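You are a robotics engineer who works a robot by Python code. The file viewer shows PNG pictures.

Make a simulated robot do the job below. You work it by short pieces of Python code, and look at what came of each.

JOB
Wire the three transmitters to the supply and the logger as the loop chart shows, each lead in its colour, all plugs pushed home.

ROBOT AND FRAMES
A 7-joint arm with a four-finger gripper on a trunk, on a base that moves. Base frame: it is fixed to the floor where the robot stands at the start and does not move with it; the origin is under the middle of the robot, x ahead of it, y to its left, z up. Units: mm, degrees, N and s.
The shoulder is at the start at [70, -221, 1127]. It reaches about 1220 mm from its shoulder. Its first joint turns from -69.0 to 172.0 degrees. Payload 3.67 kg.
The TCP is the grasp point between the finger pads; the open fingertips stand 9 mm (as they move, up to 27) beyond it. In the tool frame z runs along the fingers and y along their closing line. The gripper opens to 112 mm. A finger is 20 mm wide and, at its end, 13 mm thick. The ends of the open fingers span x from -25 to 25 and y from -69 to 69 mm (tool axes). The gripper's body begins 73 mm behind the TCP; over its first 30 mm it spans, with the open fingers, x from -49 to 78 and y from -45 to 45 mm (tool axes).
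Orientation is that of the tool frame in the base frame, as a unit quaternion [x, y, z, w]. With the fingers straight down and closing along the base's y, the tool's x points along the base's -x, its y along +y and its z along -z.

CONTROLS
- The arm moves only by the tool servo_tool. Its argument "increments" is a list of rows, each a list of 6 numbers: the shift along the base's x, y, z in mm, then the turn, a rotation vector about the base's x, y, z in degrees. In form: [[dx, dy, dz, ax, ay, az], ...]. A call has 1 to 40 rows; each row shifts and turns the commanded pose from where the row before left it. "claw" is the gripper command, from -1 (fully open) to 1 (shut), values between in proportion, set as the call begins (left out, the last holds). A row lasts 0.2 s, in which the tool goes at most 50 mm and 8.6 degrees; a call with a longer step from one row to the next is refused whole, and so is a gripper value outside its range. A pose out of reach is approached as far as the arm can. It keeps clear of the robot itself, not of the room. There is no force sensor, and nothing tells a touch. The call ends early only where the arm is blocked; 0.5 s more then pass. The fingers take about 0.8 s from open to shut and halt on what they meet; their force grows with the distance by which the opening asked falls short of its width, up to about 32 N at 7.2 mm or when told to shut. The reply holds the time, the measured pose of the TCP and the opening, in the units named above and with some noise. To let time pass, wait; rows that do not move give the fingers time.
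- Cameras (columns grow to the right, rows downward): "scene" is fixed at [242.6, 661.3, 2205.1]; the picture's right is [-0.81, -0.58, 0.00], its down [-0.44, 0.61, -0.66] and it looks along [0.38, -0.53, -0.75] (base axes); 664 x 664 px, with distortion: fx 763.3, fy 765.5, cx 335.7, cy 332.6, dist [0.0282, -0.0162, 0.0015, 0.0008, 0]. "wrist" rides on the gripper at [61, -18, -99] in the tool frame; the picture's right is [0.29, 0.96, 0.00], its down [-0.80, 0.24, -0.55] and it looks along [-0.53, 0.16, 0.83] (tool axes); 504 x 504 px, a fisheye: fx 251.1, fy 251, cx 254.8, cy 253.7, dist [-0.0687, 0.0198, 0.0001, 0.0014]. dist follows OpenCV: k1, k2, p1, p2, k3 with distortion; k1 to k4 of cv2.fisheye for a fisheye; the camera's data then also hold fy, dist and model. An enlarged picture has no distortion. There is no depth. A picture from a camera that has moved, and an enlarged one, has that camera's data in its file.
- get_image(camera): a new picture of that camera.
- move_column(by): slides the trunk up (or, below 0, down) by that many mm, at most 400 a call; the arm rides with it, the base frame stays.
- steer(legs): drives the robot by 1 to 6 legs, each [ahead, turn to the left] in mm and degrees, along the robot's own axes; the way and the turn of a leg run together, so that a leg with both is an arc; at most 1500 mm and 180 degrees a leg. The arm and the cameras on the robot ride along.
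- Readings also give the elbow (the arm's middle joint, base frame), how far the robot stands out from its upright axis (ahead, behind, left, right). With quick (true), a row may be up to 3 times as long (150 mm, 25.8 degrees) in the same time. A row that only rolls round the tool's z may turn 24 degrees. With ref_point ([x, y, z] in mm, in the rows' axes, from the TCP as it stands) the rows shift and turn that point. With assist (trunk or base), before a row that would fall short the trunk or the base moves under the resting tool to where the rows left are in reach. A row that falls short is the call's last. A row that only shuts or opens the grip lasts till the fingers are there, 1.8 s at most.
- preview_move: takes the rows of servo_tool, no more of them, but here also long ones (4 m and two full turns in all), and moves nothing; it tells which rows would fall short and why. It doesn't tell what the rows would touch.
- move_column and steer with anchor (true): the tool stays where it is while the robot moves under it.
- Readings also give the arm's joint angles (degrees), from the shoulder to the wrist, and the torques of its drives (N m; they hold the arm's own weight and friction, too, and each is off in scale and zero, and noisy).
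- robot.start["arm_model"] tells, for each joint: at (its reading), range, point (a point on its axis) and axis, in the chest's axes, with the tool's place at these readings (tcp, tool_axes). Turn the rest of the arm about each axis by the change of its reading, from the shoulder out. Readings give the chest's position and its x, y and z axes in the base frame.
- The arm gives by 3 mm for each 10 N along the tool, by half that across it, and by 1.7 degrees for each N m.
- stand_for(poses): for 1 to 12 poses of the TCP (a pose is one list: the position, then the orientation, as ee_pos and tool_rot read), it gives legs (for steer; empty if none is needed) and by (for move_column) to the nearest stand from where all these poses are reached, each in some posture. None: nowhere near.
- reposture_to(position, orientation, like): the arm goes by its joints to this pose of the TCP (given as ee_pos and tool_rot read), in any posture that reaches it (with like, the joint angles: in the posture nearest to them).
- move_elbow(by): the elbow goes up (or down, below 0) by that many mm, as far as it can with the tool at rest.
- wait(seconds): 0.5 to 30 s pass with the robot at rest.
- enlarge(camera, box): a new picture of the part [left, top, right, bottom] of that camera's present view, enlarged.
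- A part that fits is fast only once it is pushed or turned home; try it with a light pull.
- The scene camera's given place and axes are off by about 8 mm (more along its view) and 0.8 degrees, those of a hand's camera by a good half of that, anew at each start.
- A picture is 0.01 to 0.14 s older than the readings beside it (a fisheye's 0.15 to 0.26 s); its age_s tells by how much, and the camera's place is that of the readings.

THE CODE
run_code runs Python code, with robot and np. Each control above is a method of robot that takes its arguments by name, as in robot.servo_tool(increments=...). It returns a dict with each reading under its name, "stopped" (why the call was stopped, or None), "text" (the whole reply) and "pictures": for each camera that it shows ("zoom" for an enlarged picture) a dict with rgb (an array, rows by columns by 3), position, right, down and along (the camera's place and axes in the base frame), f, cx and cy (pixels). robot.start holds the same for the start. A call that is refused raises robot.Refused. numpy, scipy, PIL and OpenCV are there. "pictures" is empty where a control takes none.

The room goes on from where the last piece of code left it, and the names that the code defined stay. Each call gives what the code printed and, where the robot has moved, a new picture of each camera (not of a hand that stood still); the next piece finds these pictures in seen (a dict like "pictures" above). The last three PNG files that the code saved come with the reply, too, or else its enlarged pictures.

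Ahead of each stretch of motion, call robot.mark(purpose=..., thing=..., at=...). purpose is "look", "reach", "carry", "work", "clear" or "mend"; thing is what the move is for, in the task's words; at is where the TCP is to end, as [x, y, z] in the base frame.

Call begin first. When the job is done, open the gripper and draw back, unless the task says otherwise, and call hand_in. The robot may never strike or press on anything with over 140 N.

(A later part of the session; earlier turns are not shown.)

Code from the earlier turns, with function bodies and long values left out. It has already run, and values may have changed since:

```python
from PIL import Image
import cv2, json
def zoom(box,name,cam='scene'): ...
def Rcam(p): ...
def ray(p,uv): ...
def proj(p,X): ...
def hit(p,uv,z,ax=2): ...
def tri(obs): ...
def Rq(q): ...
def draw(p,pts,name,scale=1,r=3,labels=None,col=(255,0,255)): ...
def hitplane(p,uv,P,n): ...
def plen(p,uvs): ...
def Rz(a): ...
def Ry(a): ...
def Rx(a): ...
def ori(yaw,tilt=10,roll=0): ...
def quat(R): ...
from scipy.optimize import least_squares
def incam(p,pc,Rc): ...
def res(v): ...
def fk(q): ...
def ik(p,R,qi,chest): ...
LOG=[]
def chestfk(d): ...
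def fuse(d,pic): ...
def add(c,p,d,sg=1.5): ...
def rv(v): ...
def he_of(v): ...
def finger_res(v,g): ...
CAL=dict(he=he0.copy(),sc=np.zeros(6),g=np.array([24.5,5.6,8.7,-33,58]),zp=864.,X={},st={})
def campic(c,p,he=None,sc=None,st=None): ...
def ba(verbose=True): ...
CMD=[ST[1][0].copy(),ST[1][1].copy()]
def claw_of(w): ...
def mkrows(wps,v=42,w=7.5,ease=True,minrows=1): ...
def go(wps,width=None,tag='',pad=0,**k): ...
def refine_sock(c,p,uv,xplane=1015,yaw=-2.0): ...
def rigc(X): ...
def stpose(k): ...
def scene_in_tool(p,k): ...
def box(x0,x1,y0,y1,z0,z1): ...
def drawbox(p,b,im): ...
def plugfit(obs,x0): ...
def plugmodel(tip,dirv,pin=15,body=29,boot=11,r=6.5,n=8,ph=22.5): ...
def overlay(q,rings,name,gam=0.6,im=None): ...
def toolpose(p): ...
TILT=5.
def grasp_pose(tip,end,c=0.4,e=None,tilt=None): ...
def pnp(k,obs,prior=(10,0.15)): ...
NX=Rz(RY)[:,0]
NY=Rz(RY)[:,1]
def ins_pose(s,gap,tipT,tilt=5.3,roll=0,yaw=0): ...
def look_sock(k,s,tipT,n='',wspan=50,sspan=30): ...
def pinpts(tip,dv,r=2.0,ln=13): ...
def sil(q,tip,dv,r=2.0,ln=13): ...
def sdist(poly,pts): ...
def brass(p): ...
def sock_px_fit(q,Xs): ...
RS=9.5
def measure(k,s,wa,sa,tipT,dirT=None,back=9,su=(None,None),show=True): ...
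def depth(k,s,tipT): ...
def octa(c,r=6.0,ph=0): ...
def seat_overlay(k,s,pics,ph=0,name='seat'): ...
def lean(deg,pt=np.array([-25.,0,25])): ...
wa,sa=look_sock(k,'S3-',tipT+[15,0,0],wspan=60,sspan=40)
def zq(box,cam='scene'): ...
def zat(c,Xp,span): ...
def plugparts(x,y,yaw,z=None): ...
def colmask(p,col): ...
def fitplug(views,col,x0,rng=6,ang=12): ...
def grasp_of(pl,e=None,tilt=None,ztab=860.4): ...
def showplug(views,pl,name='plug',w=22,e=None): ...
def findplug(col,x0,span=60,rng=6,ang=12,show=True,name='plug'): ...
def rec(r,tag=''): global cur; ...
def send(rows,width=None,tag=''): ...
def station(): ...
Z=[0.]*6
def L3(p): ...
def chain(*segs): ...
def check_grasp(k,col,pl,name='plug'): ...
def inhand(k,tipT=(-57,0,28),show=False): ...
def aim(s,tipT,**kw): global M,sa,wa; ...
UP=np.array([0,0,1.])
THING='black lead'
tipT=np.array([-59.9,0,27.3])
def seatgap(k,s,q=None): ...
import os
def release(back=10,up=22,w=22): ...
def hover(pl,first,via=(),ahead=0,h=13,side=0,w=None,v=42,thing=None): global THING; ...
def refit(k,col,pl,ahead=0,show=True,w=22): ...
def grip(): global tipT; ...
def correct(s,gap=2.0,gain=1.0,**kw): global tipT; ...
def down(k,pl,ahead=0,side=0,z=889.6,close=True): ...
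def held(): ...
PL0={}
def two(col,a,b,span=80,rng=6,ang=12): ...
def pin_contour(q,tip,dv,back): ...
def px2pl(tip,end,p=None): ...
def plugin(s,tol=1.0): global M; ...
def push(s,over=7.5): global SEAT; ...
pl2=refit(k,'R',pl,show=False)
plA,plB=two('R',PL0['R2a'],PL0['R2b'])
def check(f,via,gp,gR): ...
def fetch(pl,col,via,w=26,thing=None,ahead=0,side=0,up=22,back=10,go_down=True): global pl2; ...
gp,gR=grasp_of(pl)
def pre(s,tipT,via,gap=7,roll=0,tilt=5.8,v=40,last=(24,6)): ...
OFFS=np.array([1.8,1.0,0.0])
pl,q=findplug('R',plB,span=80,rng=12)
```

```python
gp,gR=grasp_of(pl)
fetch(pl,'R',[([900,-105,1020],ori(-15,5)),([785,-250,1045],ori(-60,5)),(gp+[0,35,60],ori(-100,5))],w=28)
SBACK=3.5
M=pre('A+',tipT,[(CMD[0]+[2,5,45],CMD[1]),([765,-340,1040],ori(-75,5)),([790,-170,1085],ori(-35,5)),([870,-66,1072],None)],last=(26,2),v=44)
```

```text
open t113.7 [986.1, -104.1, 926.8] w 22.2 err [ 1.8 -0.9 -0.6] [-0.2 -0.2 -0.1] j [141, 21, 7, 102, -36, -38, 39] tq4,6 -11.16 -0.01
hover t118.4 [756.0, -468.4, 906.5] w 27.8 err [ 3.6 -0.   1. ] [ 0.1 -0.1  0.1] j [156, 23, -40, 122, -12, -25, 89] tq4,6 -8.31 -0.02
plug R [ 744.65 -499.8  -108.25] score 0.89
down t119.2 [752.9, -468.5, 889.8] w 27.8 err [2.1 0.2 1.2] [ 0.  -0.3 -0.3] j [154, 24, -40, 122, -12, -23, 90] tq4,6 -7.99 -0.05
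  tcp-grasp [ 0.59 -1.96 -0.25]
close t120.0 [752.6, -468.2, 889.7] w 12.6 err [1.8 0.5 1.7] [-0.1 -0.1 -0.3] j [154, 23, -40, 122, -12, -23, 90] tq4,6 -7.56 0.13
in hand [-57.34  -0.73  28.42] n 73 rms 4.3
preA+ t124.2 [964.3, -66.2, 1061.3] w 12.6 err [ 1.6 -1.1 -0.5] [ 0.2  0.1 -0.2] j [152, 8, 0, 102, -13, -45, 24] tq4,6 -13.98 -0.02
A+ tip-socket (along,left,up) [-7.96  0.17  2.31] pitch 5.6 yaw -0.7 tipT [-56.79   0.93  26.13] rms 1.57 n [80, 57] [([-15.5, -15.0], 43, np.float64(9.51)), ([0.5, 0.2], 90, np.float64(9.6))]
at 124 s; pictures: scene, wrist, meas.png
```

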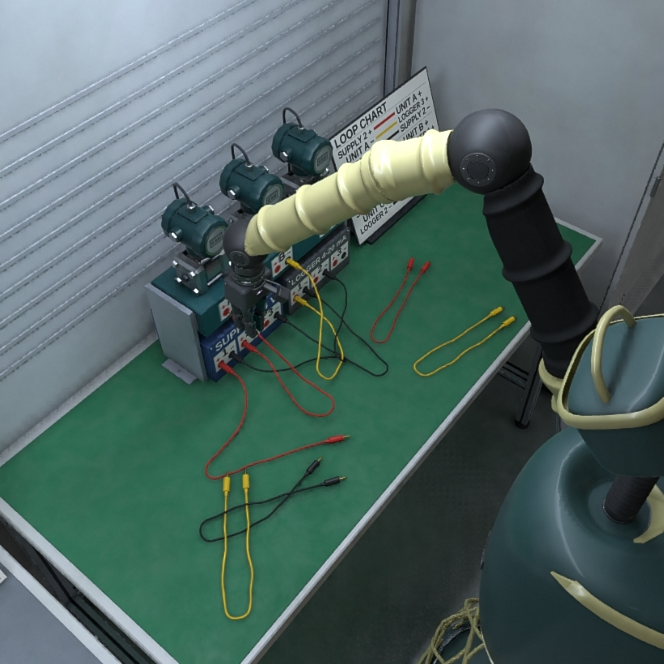

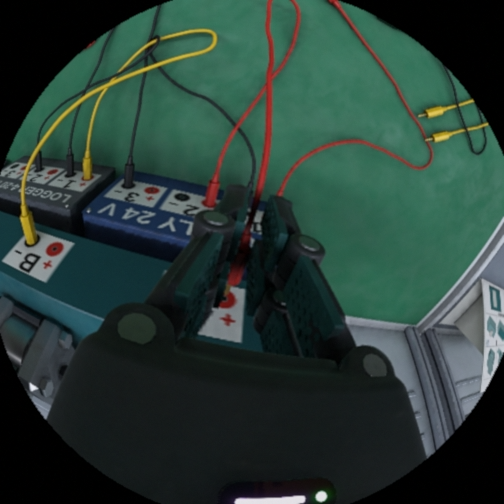

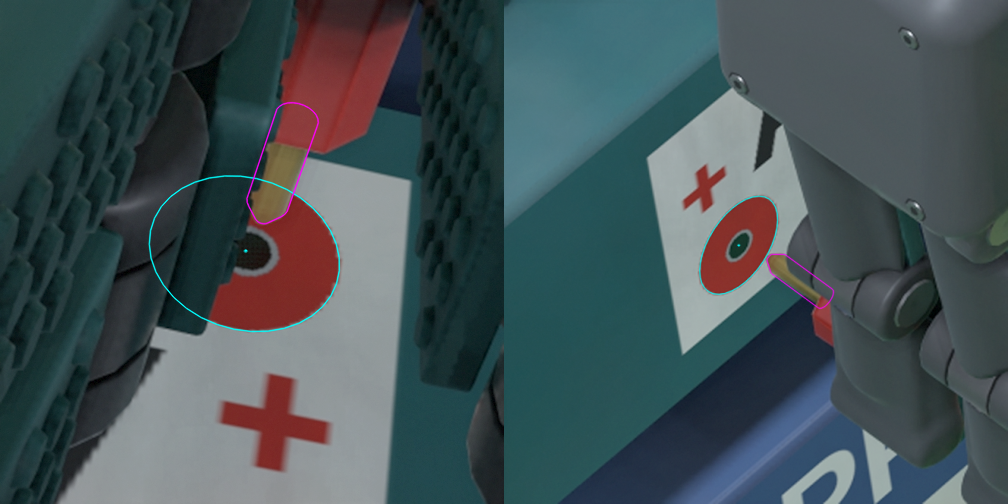

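```python
def measure(k,s,wa,sa,tipT,dirT=None,back=9,su=(None,None),show=True,usescene=True):
    t,R=stpose(k);Xs=CAL['X'][s];dirT=np.array([-np.cos(np.radians(TILT)),0,np.sin(np.radians(TILT))])
    qs=[];info=[]
    for (c,p),u in zip(((k,wa),('S',sa)),su):
        q=campic(c,p);n=r_=0
        if c=='S': d=np.array([0.4,0.5]);u2,n,r_=sock_px_fit(q,Xs);d=d if (u2 is None or n<50) else u2-proj(q,Xs)
        else:
            if u is None: u,n,r_=sock_px_fit(q,Xs)
            d=np.zeros(2) if u is None else u-proj(q,Xs)
        q['cx']+=d[0];q['cy']+=d[1];qs.append(q);info.append((np.round(d,1).tolist(),n))
    tip0=t+R@tipT;dv=R@dirT;x=np.zeros(3)
    for it in range(2):
        cs=[pin_contour(q,tip0+x,dv,back) for q in qs];sc=[np.linalg.norm(np.diff(proj(q,[Xs,Xs+np.array(q['right'])]),axis=0)) for q in qs]
        if not usescene: cs[1]=np.zeros((0,2))
        f=lambda x:np.concatenate([(sdist(sil(q,tip0+x,dv,2.0,16),c)+0.5)/m/0.2 for q,c,m in zip(qs,cs,sc) if len(c)]+[x/2.5])
        so=least_squares(f,x,loss='soft_l1',f_scale=0.7);x=so.x
    tip=tip0+x;rel=np.array([(tip-Xs)@NX,(tip-Xs)@NY,tip[2]-Xs[2]]);rms=np.sqrt(np.mean(so.fun**2))
    print(s,'tip-socket',rel,'tipT',(tip-t)@R,'rms %.2f'%rms,'n',[len(c) for c in cs],info)
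    ims=[]
    for q,c in zip(qs,cs):
        im=np.ascontiguousarray((255*(q['rgb']/255.)**0.7).astype(np.uint8));a=np.radians(np.arange(0,360,10))[:,None]
        cv2.polylines(im,[np.round(proj(q,Xs+RS*(np.cos(a)*NY+np.sin(a)*UP))*16).astype(np.int32)],True,(0,255,255),1,cv2.LINE_AA,4)
        cv2.polylines(im,[np.round(sil(q,tip,dv)*16).astype(np.int32)],True,(255,0,255),1,cv2.LINE_AA,4)
        cv2.circle(im,tuple(np.round(proj(q,Xs)*16).astype(int)),16,(0,255,255),-1,cv2.LINE_AA,4)
        ims.append(cv2.resize(im,(504,504),interpolation=cv2.INTER_AREA)[90:410,90:410])
    Image.fromarray(np.hstack(ims)).save('meas.png')
    return rel,rms,[len(c) for c in cs],(tip-t)@R
def plugin(s,tol=1.0,**kw):
    global M
    for i in range(4):
        assert M[1]<2.2 and M[2][0]>40 and (M[2][1]>18 or kw.get('usescene') is False),'poor fit'
        if max(abs(M[0][1]),abs(M[0][2]))<tol and M[0][0]>-8.5: break
        assert max(abs(M[0][1]),abs(M[0][2]))<5.5 and -12<M[0][0]<-0.5
        M=correct(s,gap=3.0,gain=0.9,**kw)
    else: raise RuntimeError('not aligned')
    push(s)
SBACK=2.6
M=aim('A+',tipT);plugin('A+')
zl=zq([185,425,365,605]);Image.fromarray(zl['rgb']).save('left.png')
```

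```text
A+ tip-socket [-7.93  0.18  2.18] tipT [-56.81   0.94  26.26] rms 1.24 n [76, 42] [([-15.5, -15.0], 44), ([0.5, 0.2], 90)]
corr t125.1 [969.8, -65.5, 1058.9] w 12.6 err [ 2.2  0.1 -0.9] [ 0.1  0.1 -0.2] j [152, 8, 0, 102, -13, -45, 23] tq4,6 -13.8 -0.04
A+ tip-socket [-2.53 -0.39 -1.29] tipT [-57.14   0.35  27.15] rms 1.19 n [79, 44] [([-8.9, -10.6], 46), ([0.5, 0.2], 77)]
corr t125.9 [969.2, -64.6, 1060.2] w 12.6 err [ 1.6  0.6 -0.8] [ 0.1  0.1 -0.2] j [152, 8, 0, 101, -13, -45, 23] tq4,6 -13.66 0.08
A+ tip-socket [-2.45  0.87 -0.4 ] tipT [-56.86   0.2   27.93] rms 1.38 n [80, 46] [([-9.7, -2.5], 41), ([0.5, 0.2], 71)]
push t127.2 [990.0, -68.0, 1062.5] w 12.1 err [-3.3 -0.3 -1.2] [0.  1.3 0. ] j [150, 9, 0, 98, -13, -47, 22] tq4,6 -25.44 4.36
  depth pushed [16.56 -0.59 -0.07] F 19 lean 0.4
pull t128.1 [987.8, -67.2, 1060.8] w 12.1 err [ 3.8 -0.1 -0.4] [-0.2 -0.5 -0.1] j [150, 9, 0, 99, -13, -45, 23] tq4,6 -9.68 -1.47
  depth pulled [16.12 -0.37  0.77] F -6
at 128 s; pictures: scene, wrist, meas.png, seat.png, left.png
```

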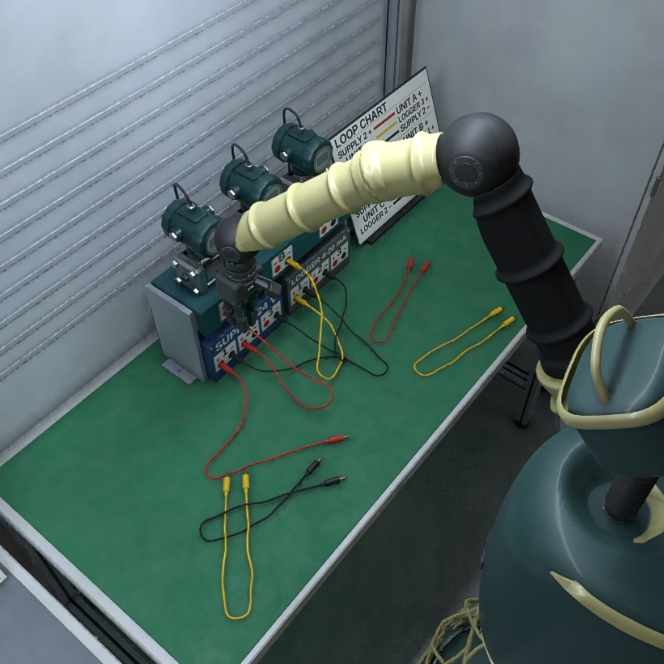

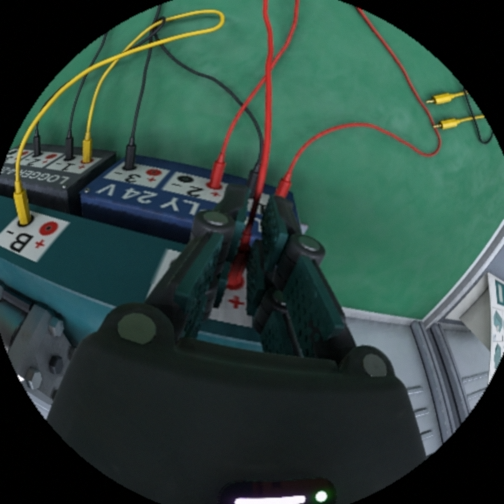

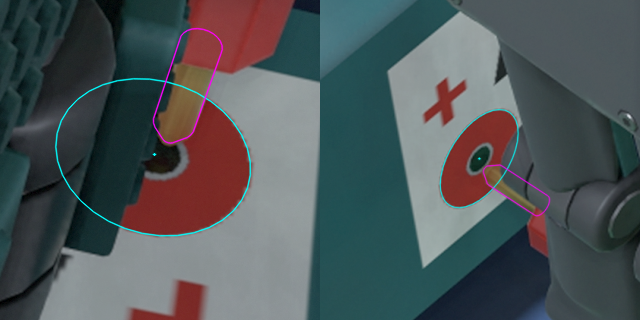

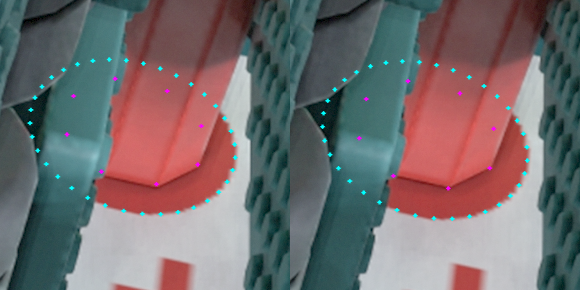

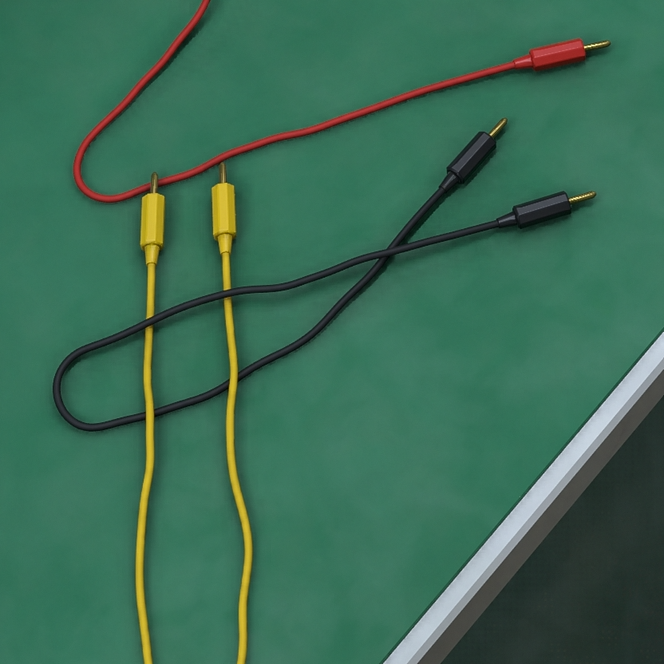

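```python
pl,q=findplug('K',px2pl((596,194),(500,222),zl),span=70,show=False)
gp,gR=grasp_of(pl);print(gp)
fetch(pl,'K',[([860,-20,1085],ori(-35,5)),([760,30,1020],ori(-90,5)),(gp+[5,3,50],None)],w=24,thing='black lead',up=28)
SBACK=4.5
M=pre('S2-',tipT,[(CMD[0]+[3,3,45],CMD[1]),([770,55,1020],ori(-95,5)),([835,10,1065],ori(-50,5)),([850,-95,1062],ori(-15,5)),([890,-130,995],None)],last=(26,14),v=42)
```

```text
plug K [ 681.81   45.46 -126.55] score 0.48
[700.69  70.93 889.48]
open t128.9 [987.9, -67.0, 1060.4] w 22.2 err [ 1.9  0.2 -0.8] [-0.   0.2 -0.1] j [150, 9, 0, 99, -13, -46, 22] tq4,6 -14.03 -0.03
hover t133.4 [700.3, 71.5, 906.7] w 23.7 err [1.1 0.9 1.2] [ 0.1  0.  -0.2] j [153, -14, 11, 128, 11, -27, 148] tq4,6 -7.34 -0.25
plug K [ 680.79   45.   -125.4 ] score 0.78
down t134.4 [700.1, 71.8, 890.9] w 23.7 err [1.8 1.2 3. ] [ 0.2 -0.1 -0.2] j [151, -14, 11, 128, 11, -25, 147] tq4,6 -6.6 -0.1
  tcp-grasp [ 1.22  0.22 -1.41]
close t135.2 [700.4, 72.4, 889.1] w 12.7 err [2.1 1.8 1.8] [-0.  -0.2 -0.1] j [151, -14, 11, 128, 11, -25, 147] tq4,6 -6.6 -0.3
in hand [-57.68  -0.74  28.09] n 70 rms 5.1
preS2- t139.9 [959.9, -134.8, 928.3] w 12.7 err [ 1.8 -0.4  0.9] [-0.  -0.3 -0.3] j [143, 30, 10, 107, -51, -41, 48] tq4,6 -9.79 -0.03
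S2- tip-socket [-6.71 -0.93  1.41] tipT [-57.79   0.44  27.81] rms 1.30 n [74, 60] [([-11.4, -3.1], 48), ([0.1, 0.3], 77)]
at 140 s; pictures: scene, wrist, meas.png
```

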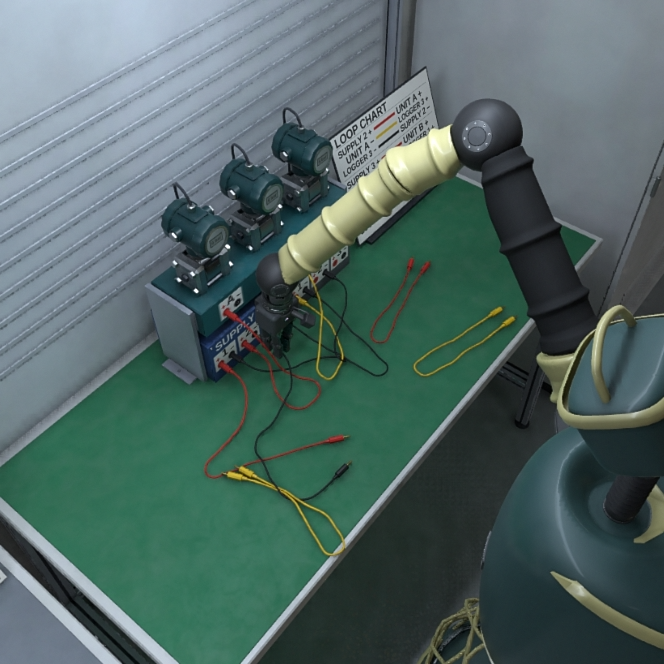

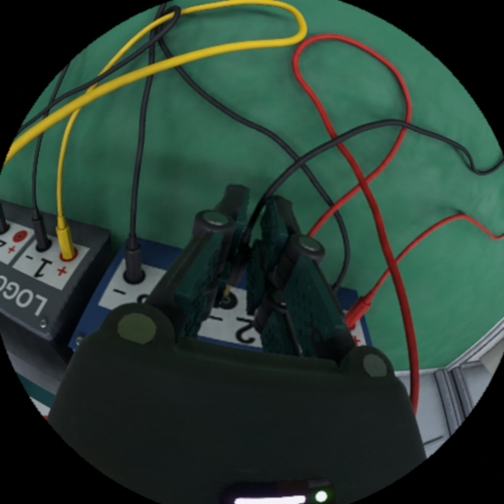

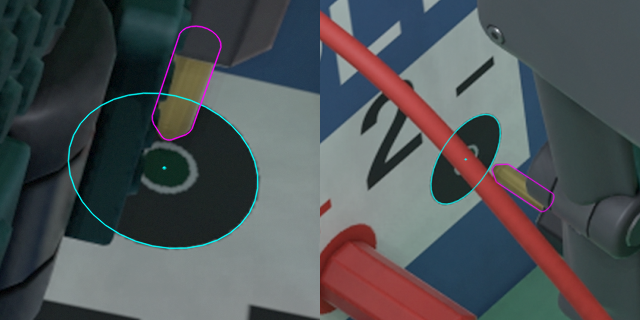

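```python
M=correct('S2-',gap=6.3,gain=0.9);plugin('S2-')
zl=zq([195,425,375,575]);Image.fromarray(zl['rgb']).save('left.png')
plA,plB=two('R',px2pl((413,255),(406,272)),px2pl((430,261),(419,274)),rng=12);os.remove('meas.png')
```

```text
corr t141.3 [960.9, -134.1, 926.1] w 12.7 err [ 2.4 -0.5 -0. ] [-0.  -0.3 -0.3] j [143, 30, 10, 107, -51, -41, 48] tq4,6 -9.58 -0.04
S2- tip-socket [-7.63 -0.17  1.1 ] tipT [-56.19  -0.07  26.44] rms 2.17 n [73, 51] [([-7.0, -0.7], 46), ([0.1, 0.3], 77)]
corr t142.2 [966.6, -133.1, 926.9] w 12.7 err [3.4 0.6 1.8] [-0.  -0.3 -0.3] j [142, 30, 11, 106, -50, -41, 47] tq4,6 -10.12 -0.06
S2- tip-socket [ 0.5   1.25 -1.81] tipT [-58.91  -0.09  29.1 ] rms 1.28 n [72, 19] [([-3.3, -0.7], 41), ([0.2, 0.3], 77)]
Traceback (most recent call last):
  File "code67", line 2, in <module>
    M=correct('S2-',gap=6.3,gain=0.9);plugin('S2-')
                                      ~~~~~~^^^^^^^
  File "code65", line 34, in plugin
    assert max(abs(M[0][1]),abs(M[0][2]))<5.5 and -12<M[0][0]<-0.5
           ^^^^^^^^^^^^^^^^^^^^^^^^^^^^^^^^^^^^^^^^^^^^^^^^^^^^^^^
AssertionError
at 142 s; pictures: scene, wrist, meas.png
```

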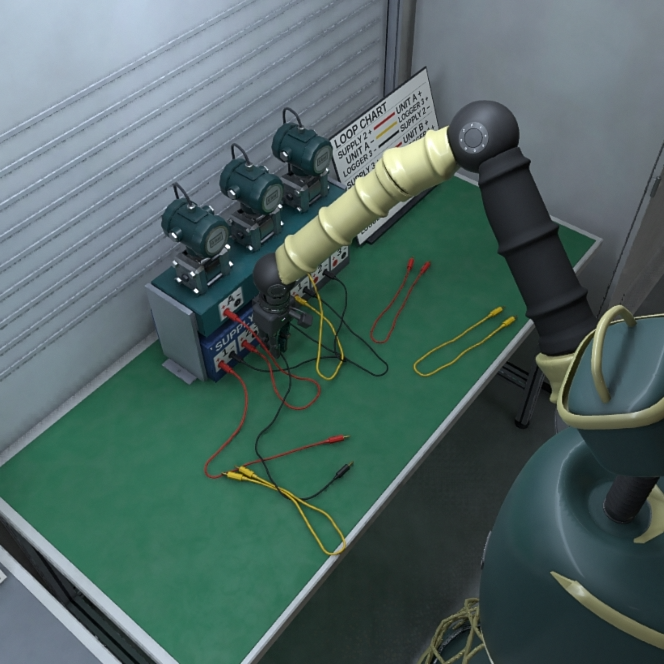

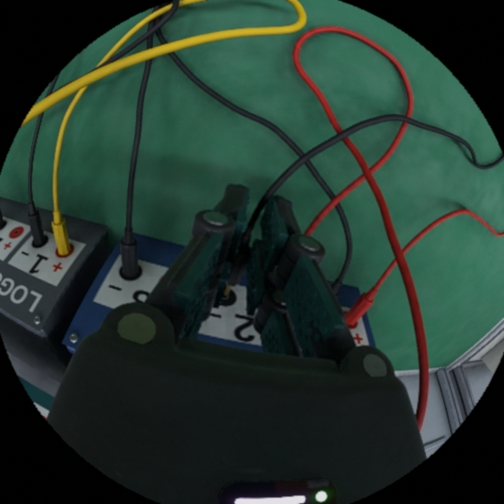

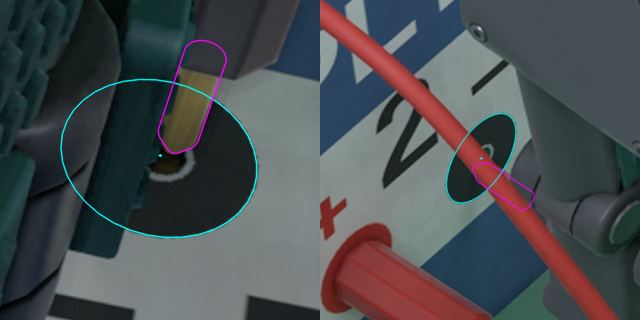

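```python
tipT=np.array([-57.7,0.3,27.8]);M=aim('S2-',tipT,usescene=False);depth(cur['st'],'S2-',tipT)
for d in LOG[-3:]:
    t,R=stpose(d['st']);print(t+R@tipT-CAL['X']['S2-'])
```

```text
S2- tip-socket [ 16.5    3.14 -15.44] tipT [-73.38   1.88  44.34] rms 1.38 n [68, 0] [([-3.2, -0.8], 41), ([0.2, 0.3], 77)]
tip rel socket by readings [-0.84  1.65 -0.64]
[-6.85 -0.64  1.41]
[-5.97  0.56 -0.1 ]
[-0.73  1.7  -0.64]
at 142 s; pictures: meas.png
```

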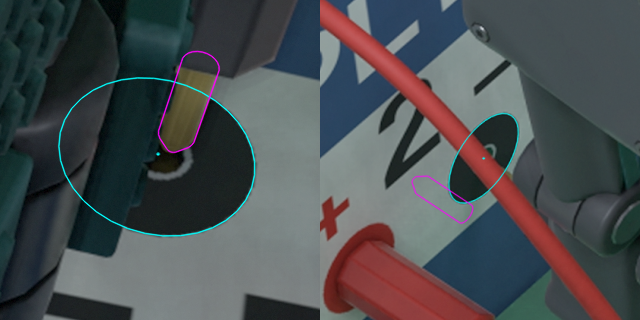

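```python
def aim_w(s,tipT):
    """hand camera only: the tip's distance from the camera is taken from its known seat"""
    global M
    k,_=station();t,R=stpose(k);Xs=CAL['X'][s];tip0=t+R@tipT;q=campic(k,zat(k,(Xs+tip0)/2,60));u,n,r_=sock_px_fit(q,Xs)
    d=u-proj(q,Xs);q['cx']+=d[0];q['cy']+=d[1];dv=R@np.array([-np.cos(np.radians(TILT)),0,np.sin(np.radians(TILT))])
    los=tip0-q['position'];los/=np.linalg.norm(los);e1=np.cross(los,NX);e1/=np.linalg.norm(e1);e2=np.cross(los,e1);x=np.zeros(2)
    for it in range(2):
        c=pin_contour(q,tip0+x[0]*e1+x[1]*e2,dv,9);so=least_squares(lambda x:(sdist(sil(q,tip0+x[0]*e1+x[1]*e2,dv,2.0,16),c)+0.5)/2,x,loss='soft_l1',f_scale=0.7);x=so.x
    tip=tip0+x[0]*e1+x[1]*e2;rel=np.array([(tip-Xs)@NX,(tip-Xs)@NY,tip[2]-Xs[2]]);rms=np.sqrt(np.mean(so.fun**2));print(s,'wrist only',rel,'shift',x,'rms %.2f'%rms,n)
    im=np.ascontiguousarray((255*(q['rgb']/255.)**0.7).astype(np.uint8));a=np.radians(np.arange(0,360,10))[:,None]
    cv2.polylines(im,[np.round(proj(q,Xs+RS*(np.cos(a)*NY+np.sin(a)*UP))*16).astype(np.int32)],True,(0,255,255),1,cv2.LINE_AA,4)
    cv2.polylines(im,[np.round(sil(q,tip,dv)*16).astype(np.int32)],True,(255,0,255),1,cv2.LINE_AA,4);cv2.circle(im,tuple(np.round(proj(q,Xs)*16).astype(int)),16,(0,255,255),-1,cv2.LINE_AA,4)
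    Image.fromarray(im[90:410,90:410]).save('meas.png');M=(rel,rms,[len(c),0],(tip-t)@R);return M
M=aim_w('S2-',tipT)
send([np.r_[-NY*M[0][1]*0.9-UP*M[0][2]*0.7,0,0,0],Z,Z,Z],tag='corr');M=aim_w('S2-',tipT)
assert max(abs(M[0][1]),abs(M[0][2]))<0.9
push('S2-')
zl=zq([195,425,375,575]);Image.fromarray(zl['rgb']).save('left.png')
plA,plB=two('R',px2pl((413,255),(406,272)),px2pl((430,261),(419,274)),rng=12);os.remove('meas.png')
```

```text
S2- wrist only [-0.82  1.11 -0.69] shift [ 0.54 -0.03] rms 1.37 41
corr t143.1 [965.4, -133.3, 926.5] w 12.7 err [2.3 1.4 0.9] [-0.  -0.3 -0.3] j [142, 30, 10, 106, -50, -41, 47] tq4,6 -10.05 -0.06
S2- wrist only [-1.13  0.17 -0.92] shift [ 0.95 -0.07] rms 1.37 46
Traceback (most recent call last):
  File "code69", line 17, in <module>
    assert max(abs(M[0][1]),abs(M[0][2]))<0.9
           ^^^^^^^^^^^^^^^^^^^^^^^^^^^^^^^^^^
AssertionError
at 143 s; pictures: scene, wrist, meas.png
```

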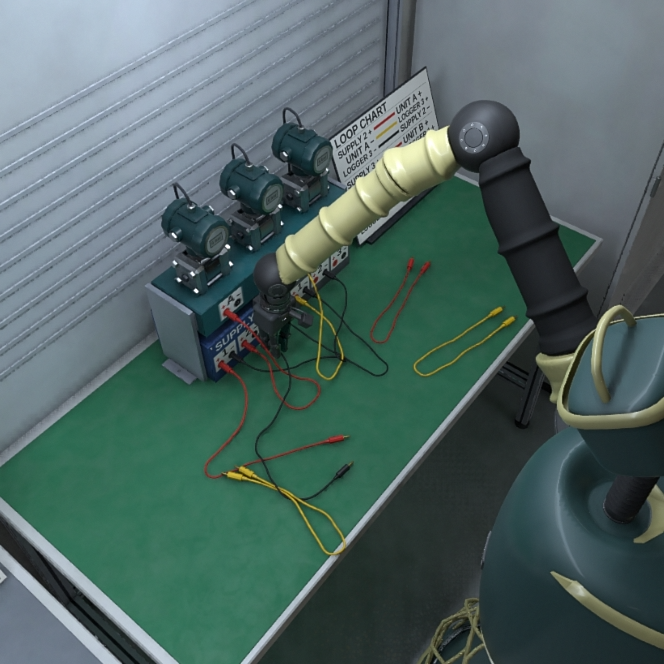

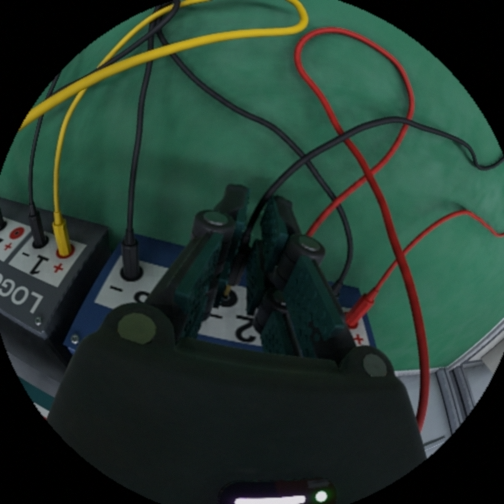

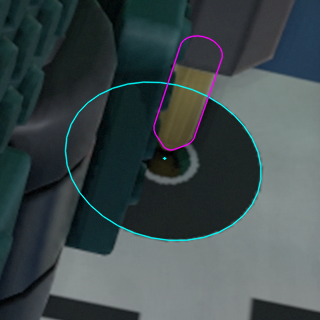

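```python
push('S2-')
zl=zq([195,425,375,575]);Image.fromarray(zl['rgb']).save('left.png')
plA,plB=two('R',px2pl((413,255),(406,272)),px2pl((430,261),(419,274)),rng=12)
```

```text
push t144.4 [982.3, -135.7, 928.3] w 11.9 err [-5.2  0.7 -0.5] [-0.1  1.4 -0.6] j [140, 31, 12, 102, -49, -45, 45] tq4,6 -19.79 3.64
  depth pushed [15.51 -0.7   0.7 ] F 18 lean 0.4
pull t145.3 [981.8, -135.1, 926.3] w 11.9 err [ 3.1  0.7 -0. ] [-0.2 -0.5 -0.6] j [141, 30, 11, 104, -50, -42, 47] tq4,6 -6.08 -0.56
  depth pulled [15.75 -0.38  0.25] F -2
plug R [ 875.12 -567.29  -71.86] score 0.86
plug R [ 838.   -578.64  -85.58] score 0.86
at 145 s; pictures: scene, wrist, seat.png, left.png, plug.png
```

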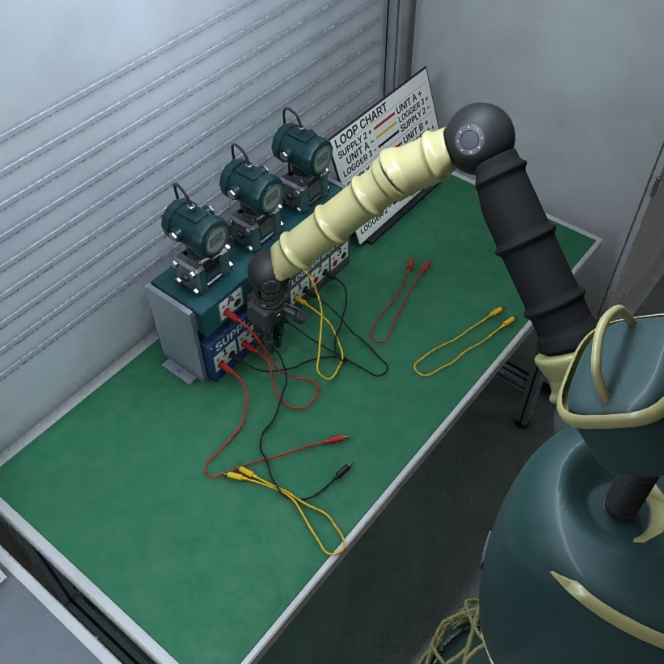

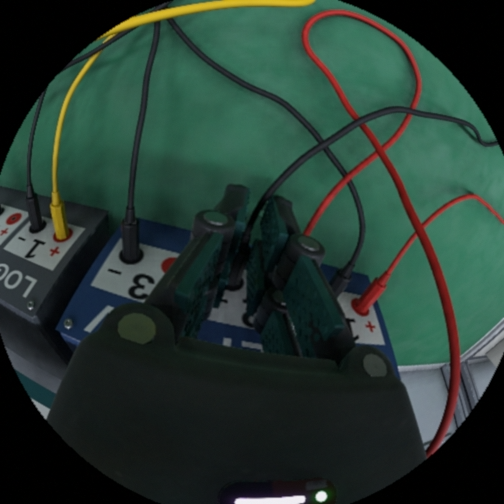

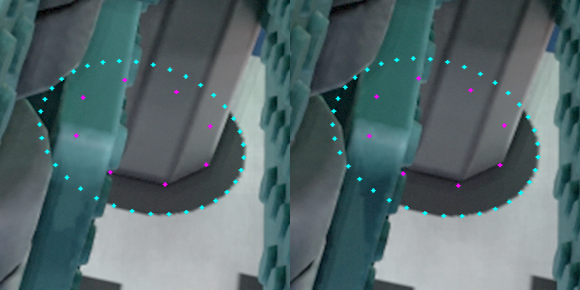

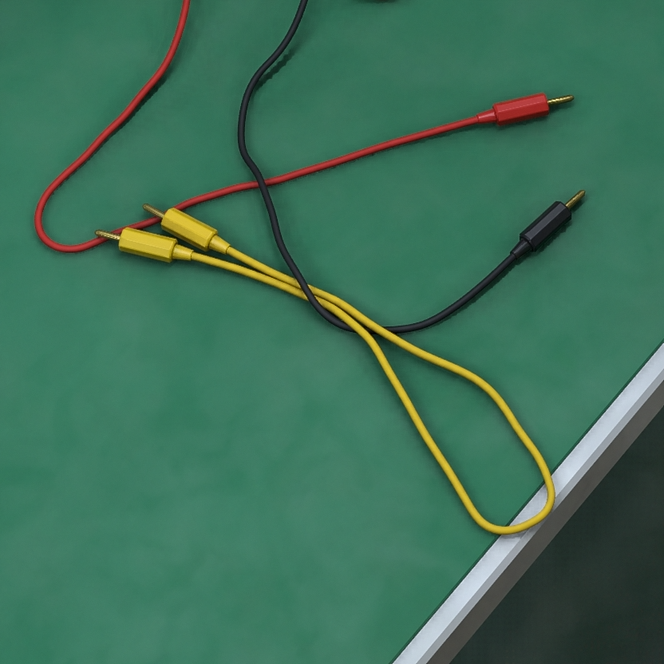

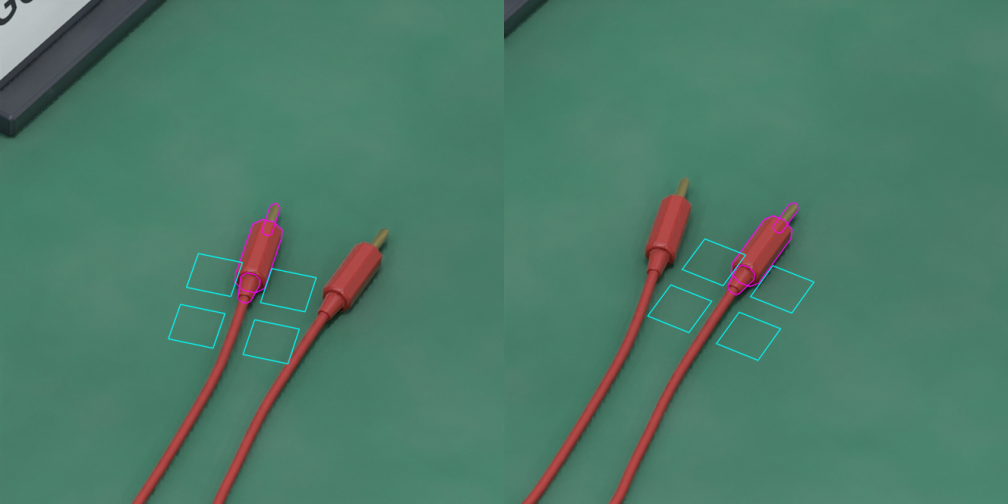

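```python
Sn=seen['scene'];dA=[d for d in LOG if d['tag']=='pull' and abs(d['ee_pos'][2]-1060.8)<.2][-1];qW=campic(dA['st'],dA['W'])
def cable3d(uvs,col,qW,zr=(862,1050)):
    m=colmask(qW,col)[0]
    for uv in uvs:
        zs=np.arange(*zr,1.0);Pn=np.array([hit(campic('S',Sn),uv,z) for z in zs]);u=proj(qW,Pn);ok=(np.abs(u-252)<250).all(1)
        v=np.where(ok,m[np.clip(u[:,1].round().astype(int),0,503),np.clip(u[:,0].round().astype(int),0,503)],-1)>0.2
        segs=np.split(np.where(v)[0],np.where(np.diff(np.where(v)[0])>3)[0]+1);print(uv,[np.round(Pn[s].mean(0)).astype(int).tolist() for s in segs if len(s)])
cable3d([(313,283),(319,300),(321,322),(320,345),(318,362),(322,375),(330,379),(340,368),(338,338),(325,318)],'Y',qW)
```

```text
(313, 283) [[941, -250, 1024]]
(319, 300) [[916, -235, 1000]]
(321, 322) [[898, -217, 955]]
(320, 345) [[875, -180, 930], [857, -156, 966]]
(318, 362) [[860, -151, 912], [845, -131, 944]]
(322, 375) [[844, -143, 885]]
(330, 379) [[826, -148, 880]]
(340, 368) [[830, -192, 870]]
(338, 338) [[882, -258, 874]]
(325, 318) [[933, -279, 890], [897, -230, 958]]
at 145 s; pictures: none, as the robot has not moved
```

```python
pl=plA;gp,gR=grasp_of(pl)
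fetch(pl,'R',[([935,-134,1010],ori(-4,5.5)),([860,-200,1070],ori(-20,5)),([845,-390,1040],ori(-52,5)),(gp+[0,20,55],None)],w=21,thing='red lead',ahead=12,up=26)
SBACK=5
M=pre('S3+',tipT,[(CMD[0]+[-2,5,42],CMD[1]),([850,-420,1030],ori(-48,5)),([855,-280,1075],ori(-20,5)),([905,-178,1030],None),([925,-171,965],None)],last=(20,10),v=42)
```

```text
open t146.1 [982.9, -133.9, 926.7] w 21.7 err [2.2 2.  0.4] [-0.   0.2 -0.2] j [141, 30, 12, 103, -50, -43, 46] tq4,6 -9.98 -0.06
hover t150.1 [868.3, -550.0, 905.3] w 21.3 err [ 0.8 -1.1 -0.2] [-0.1  0.1 -0.2] j [155, 36, -34, 103, -28, -35, 63] tq4,6 -10.46 -0.01
plug R [ 875.52 -569.41  -71.7 ] score 0.88
down t151.2 [864.2, -534.3, 888.9] w 21.3 err [ 0.5  2.3 -1. ] [-0.2  0.  -0.4] j [154, 35, -33, 105, -27, -32, 64] tq4,6 -10.6 -0.03
  tcp-grasp [5.23 0.28 0.24]
close t152.0 [866.0, -536.1, 888.5] w 12.2 err [ 2.3  0.5 -0.8] [-0.1  0.1 -0.3] j [154, 35, -33, 105, -27, -33, 64] tq4,6 -9.95 0.1
in hand [-58.57  -0.26  26.86] n 72 rms 3.5
preS3+ t155.8 [959.1, -172.6, 923.5] w 12.2 err [ 4.3  2.1 -2.6] [-0.  -0.  -0.2] j [145, 24, 0, 107, -36, -34, 34] tq4,6 -10.73 -0.03
S3+ tip-socket [-4.46  1.92 -2.18] tipT [-59.07   0.58  27.01] rms 1.56 n [82, 64] [([-7.4, -6.8], 47), ([0.1, 0.4], 86)]
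at 156 s; pictures: scene, wrist, meas.png
```

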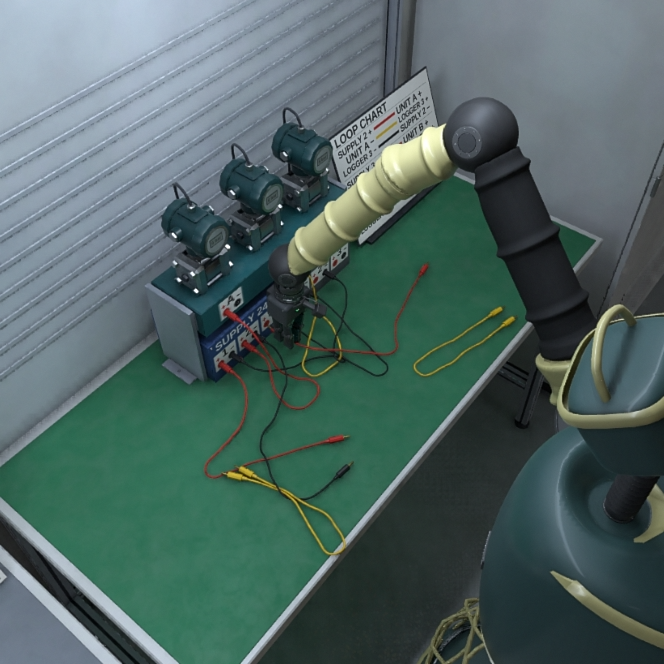

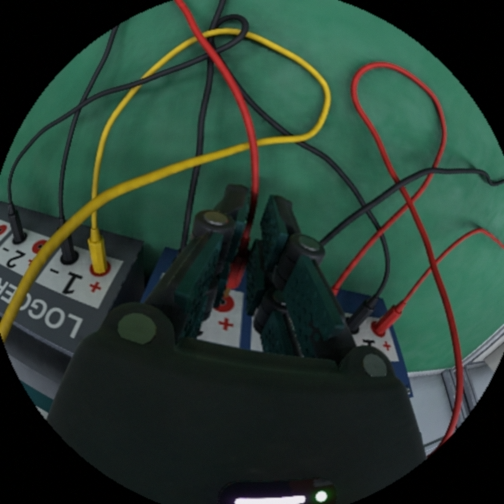

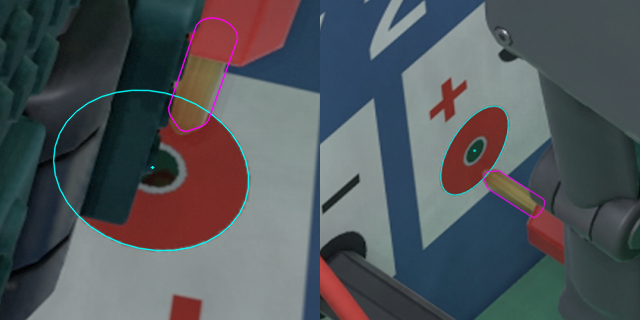

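```python
plugin('S3+');os.remove('meas.png')
pl,q=findplug('R',px2pl((427,263),(418,277)),span=80,rng=15,ang=12)
```

```text
corr t156.7 [959.7, -174.1, 926.5] w 12.2 err [ 3.6  2.4 -1.5] [-0.  -0.  -0.2] j [145, 24, 0, 107, -36, -35, 33] tq4,6 -10.54 0.02
S3+ tip-socket [-4.13 -0.68  0.57] tipT [-58.66   0.59  27.23] rms 2.13 n [81, 66] [([-13.1, 1.5], 48), ([0.1, 0.4], 85)]
push t158.0 [977.2, -177.0, 928.5] w 12.2 err [-6.4  0.5 -1.3] [0.3 1.3 0. ] j [143, 25, 1, 103, -35, -38, 31] tq4,6 -22.67 3.74
  depth pushed [14.26 -0.23  1.25] F 17 lean 0.4
Traceback (most recent call last):
  File "code73", line 2, in <module>
    plugin('S3+');os.remove('meas.png')
    ~~~~~~^^^^^^^
  File "code65", line 37, in plugin
    push(s)
    ~~~~^^^
  File "code60", line 12, in push
    if d1[0]<14.3 or F<13: Image.fromarray(i1).save('seat.png');raise RuntimeError('not home')
                                                                ^^^^^^^^^^^^^^^^^^^^^^^^^^^^^^
RuntimeError: not home
at 158 s; pictures: scene, wrist, meas.png, seat.png
```

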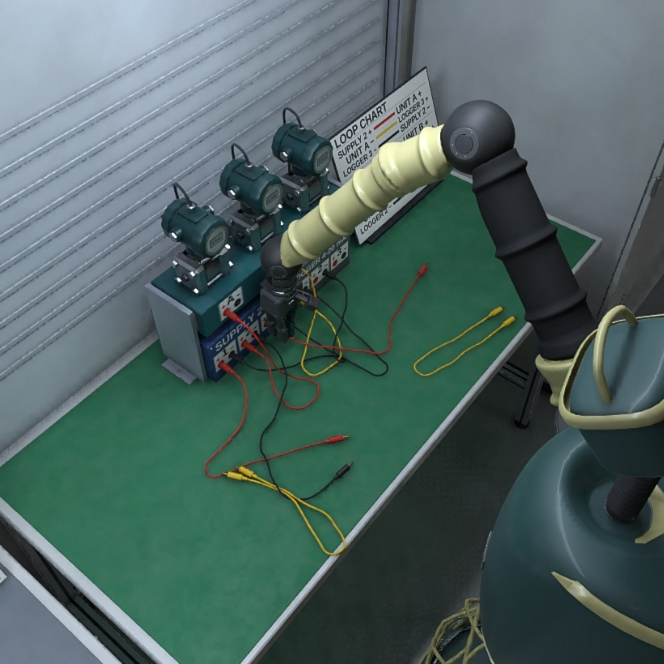

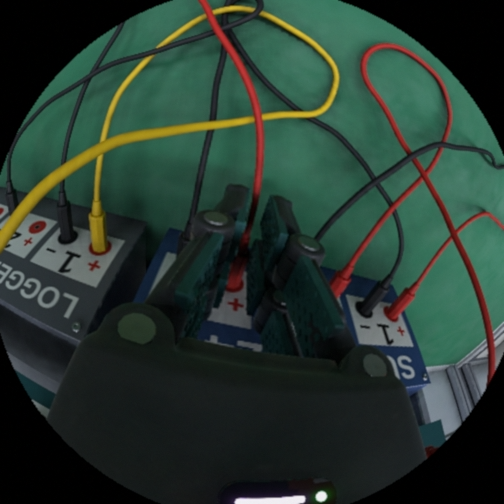

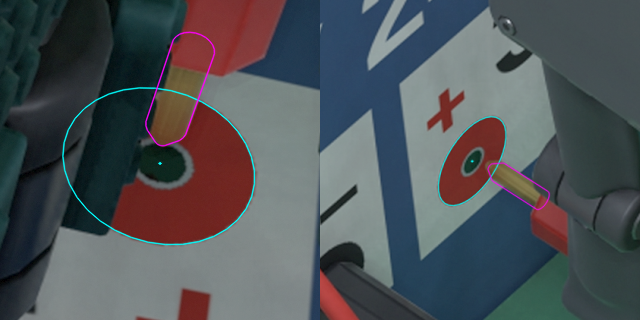

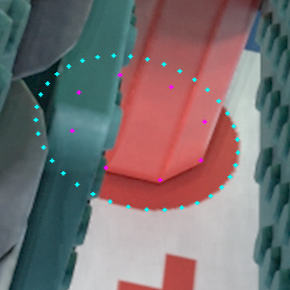

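```python
def dep(s,tT):
    k,_=station();t,R=stpose(k);d=t+R@tT-CAL['X'][s];return k,np.array([d@NX,d@NY,d[2]])
def pull(s,F,ln,tT,i1):
    b=F*0.42+1.8;tq=cur['joint torques'][5]
    send([lean(-ln)+np.r_[-NX*(b-2.5)-UP*2.0,0,0,0],np.r_[-NX*2.5-UP*0.7,0,0,0],Z,Z],tag='pull')
    k,d2=dep(s,tT);i2=seatgap(k,s);print('  depth pulled',d2);Image.fromarray(np.hstack([i1,i2])).save('seat.png');assert d2[0]>13.3
def push(s,over=7.8):
    rel=M[0];tT=M[3];robot.mark(purpose='work',thing=THING,at=L3(ins_pose(s,-16,tT)[0]))
    e=-tT[0]-41;tilt=np.degrees(np.arcsin(CMD[1][:,2]@NX));ln=0.4 if CAL['X'][s][2]>1000 else float(np.clip(np.degrees(np.arcsin((25.8-e)/107))+1.2-tilt,0.4,2.2))
    tq0=cur['joint torques'][5]
    a=np.r_[NX*(-rel[0]+3)-(NY*rel[1]+UP*rel[2]),0,0,0]
    send([a,np.r_[NX*9+UP*0.6,0,0,0],lean(ln*.6)+np.r_[NX*7+UP*1.2,0,0,0],lean(ln*.4)+np.r_[NX*(over-3)+UP*0.7,0,0,0],Z,Z],tag='push')
    k,d1=dep(s,tT);i1=seatgap(k,s);F=np.hypot(cur['joint torques'][5]-tq0,cur['joint torques'][4])/0.245;print('  depth pushed',d1,'F %.0f lean %.1f'%(F,ln))
    if d1[0]<14.0 or F<13: Image.fromarray(i1).save('seat.png');raise RuntimeError('not home')
    pull(s,F,ln,tT,i1)
pull('S3+',17,0.4,M[3],seatgap(cur['st'],'S3+'))
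pl,q=findplug('R',px2pl((427,263),(418,277)),span=80,rng=15,ang=12)
```

```text
pull t158.9 [977.8, -175.3, 926.6] w 12.2 err [ 3.   1.7 -0.7] [ 0.2 -0.2 -0.2] j [144, 24, 1, 104, -36, -36, 33] tq4,6 -8.81 -0.72
  depth pulled [14.91 -0.05  0.7 ]
plug R [ 837.37 -564.88  -85.2 ] score 0.86
at 159 s; pictures: scene, wrist, seat.png, plug.png
```

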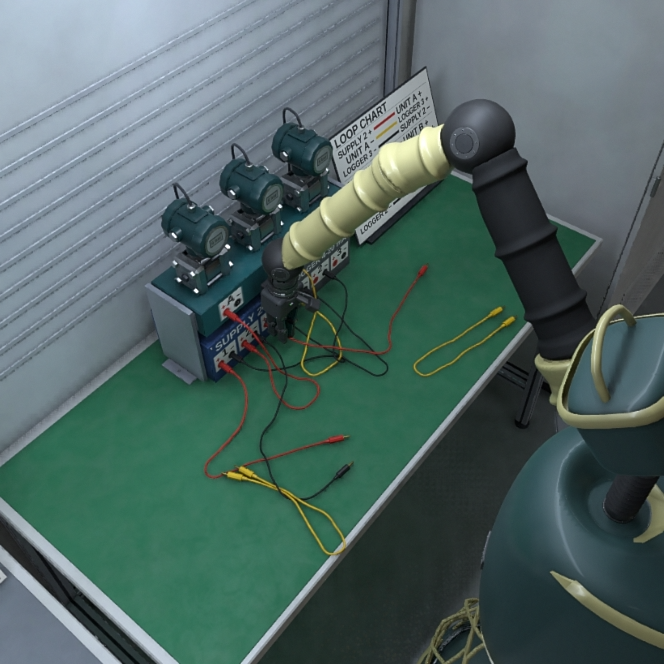

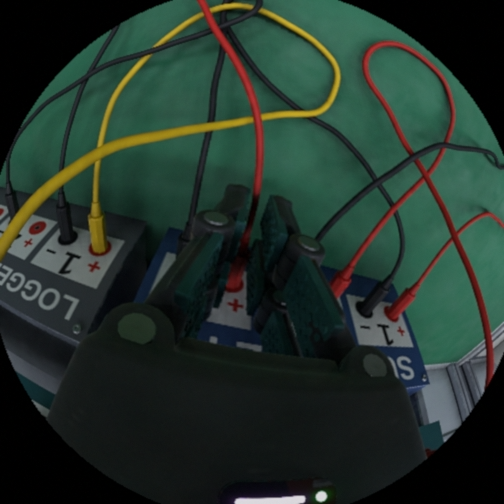

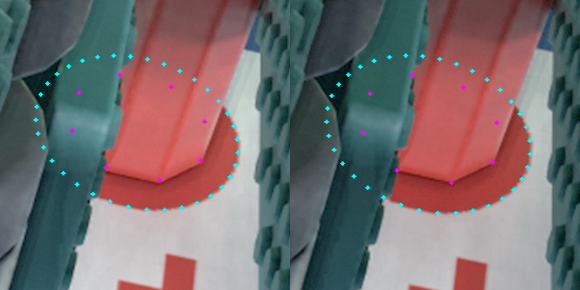

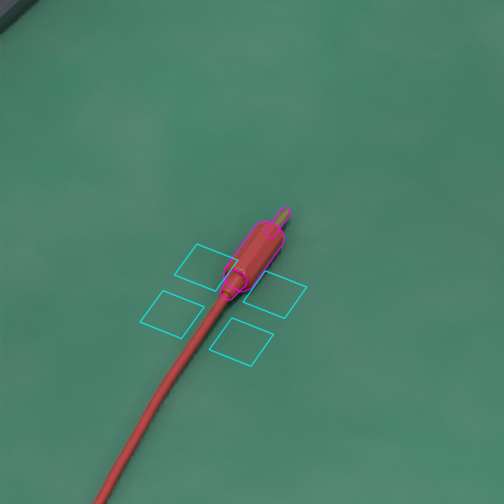

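```python
gp,gR=grasp_of(pl)
fetch(pl,'R',[([945,-173,1020],ori(-4,5.5)),([870,-235,1080],ori(-22,5)),([835,-400,1040],ori(-60,5)),(gp+[0,20,55],None)],w=28,up=26)
SBACK=5
M=pre('B+',tipT,[(CMD[0]+[-1,5,45],CMD[1]),([825,-410,1040],ori(-58,5)),([835,-270,1090],ori(-24,5)),([885,-218,1080],None)],last=(26,5),v=42)
```

```text
open t159.8 [977.9, -175.6, 926.8] w 22.1 err [ 1.1  1.5 -0.5] [-0.   0.2 -0.1] j [144, 24, 1, 104, -36, -37, 32] tq4,6 -10.78 -0.04
hover t163.6 [835.9, -530.3, 908.6] w 28.0 err [2.7 3.3 3.1] [ 0.1 -0.2 -0.1] j [155, 30, -37, 108, -20, -32, 70] tq4,6 -10.24 0.01
plug R [ 837.3  -565.01  -85.05] score 0.88
down t164.4 [834.5, -534.6, 888.7] w 28.0 err [2.6 1.8 2.7] [ 0.1 -0.1 -0.1] j [153, 32, -37, 108, -20, -30, 70] tq4,6 -8.34 -0.06
  tcp-grasp [-1.08 -0.16  1.  ]
close t165.4 [835.8, -534.4, 890.2] w 12.2 err [3.9 2.  4.8] [ 0.2 -0.  -0.1] j [153, 32, -37, 108, -20, -30, 70] tq4,6 -9.01 0.02
in hand [-58.3   -0.09  27.98] n 73 rms 2.7
preB+ t169.1 [950.7, -222.5, 1061.8] w 12.2 err [-1.   2.8  0.6] [ 0.1  0.1 -0.1] j [158, 22, -7, 106, -25, -45, 20] tq4,6 -13.15 -0.02
B+ tip-socket [-11.36   2.58   1.93] tipT [-57.36   0.77  26.46] rms 1.06 n [72, 68] [([-11.7, -6.3], 50), ([0.6, 0.6], 90)]
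at 169 s; pictures: scene, wrist, meas.png
```

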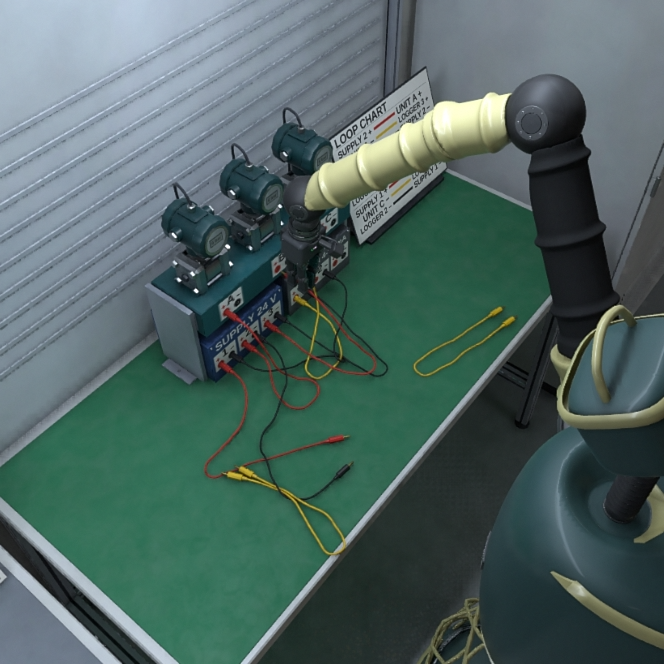

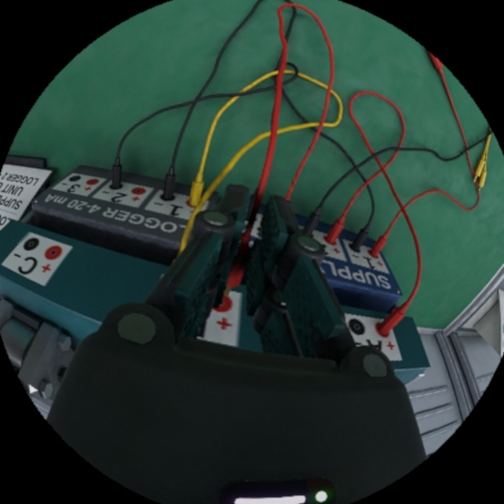

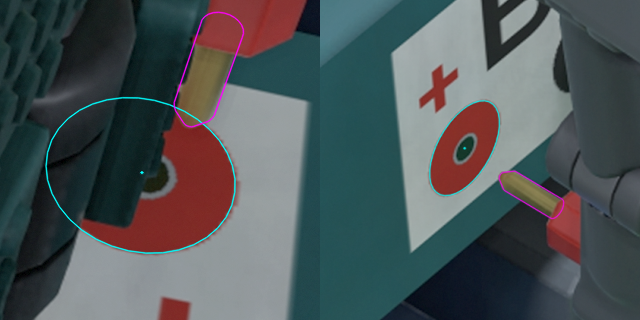

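```python
plugin('B+');os.remove('meas.png')
plA,plB=two('Y',PL0['Y1a'],PL0['Y1b'])
```

```text
corr t170.3 [959.7, -226.8, 1058.9] w 12.2 err [-0.2  1.3 -0.6] [ 0.1  0.1 -0.2] j [157, 22, -6, 104, -25, -46, 20] tq4,6 -13.18 -0.05
B+ tip-socket [-1.87  0.2  -0.46] tipT [-56.69   1.83  25.98] rms 1.83 n [97, 68] [([-17.7, -14.5], 45), ([0.6, 0.7], 85)]
push t171.6 [977.9, -227.9, 1061.5] w 12.2 err [-7.5  2.  -0.8] [ 0.3  1.5 -0.2] j [154, 22, -6, 100, -24, -49, 18] tq4,6 -26.1 5.51
  depth pushed [15.15  0.36  1.41] F 24 lean 0.4
pull t172.5 [976.9, -227.1, 1060.7] w 12.2 err [3.1 2.1 0.9] [ 0.2 -0.4  0.1] j [155, 22, -6, 102, -24, -46, 19] tq4,6 -11.29 -1.25
  depth pulled [14.56  0.82  1.62]
plug Y [ 623.75 -544.84 -107.68] score 0.95
plug Y [ 585.53 -533.15 -105.56] score 0.96
at 173 s; pictures: scene, wrist, seat.png, plug.png
```

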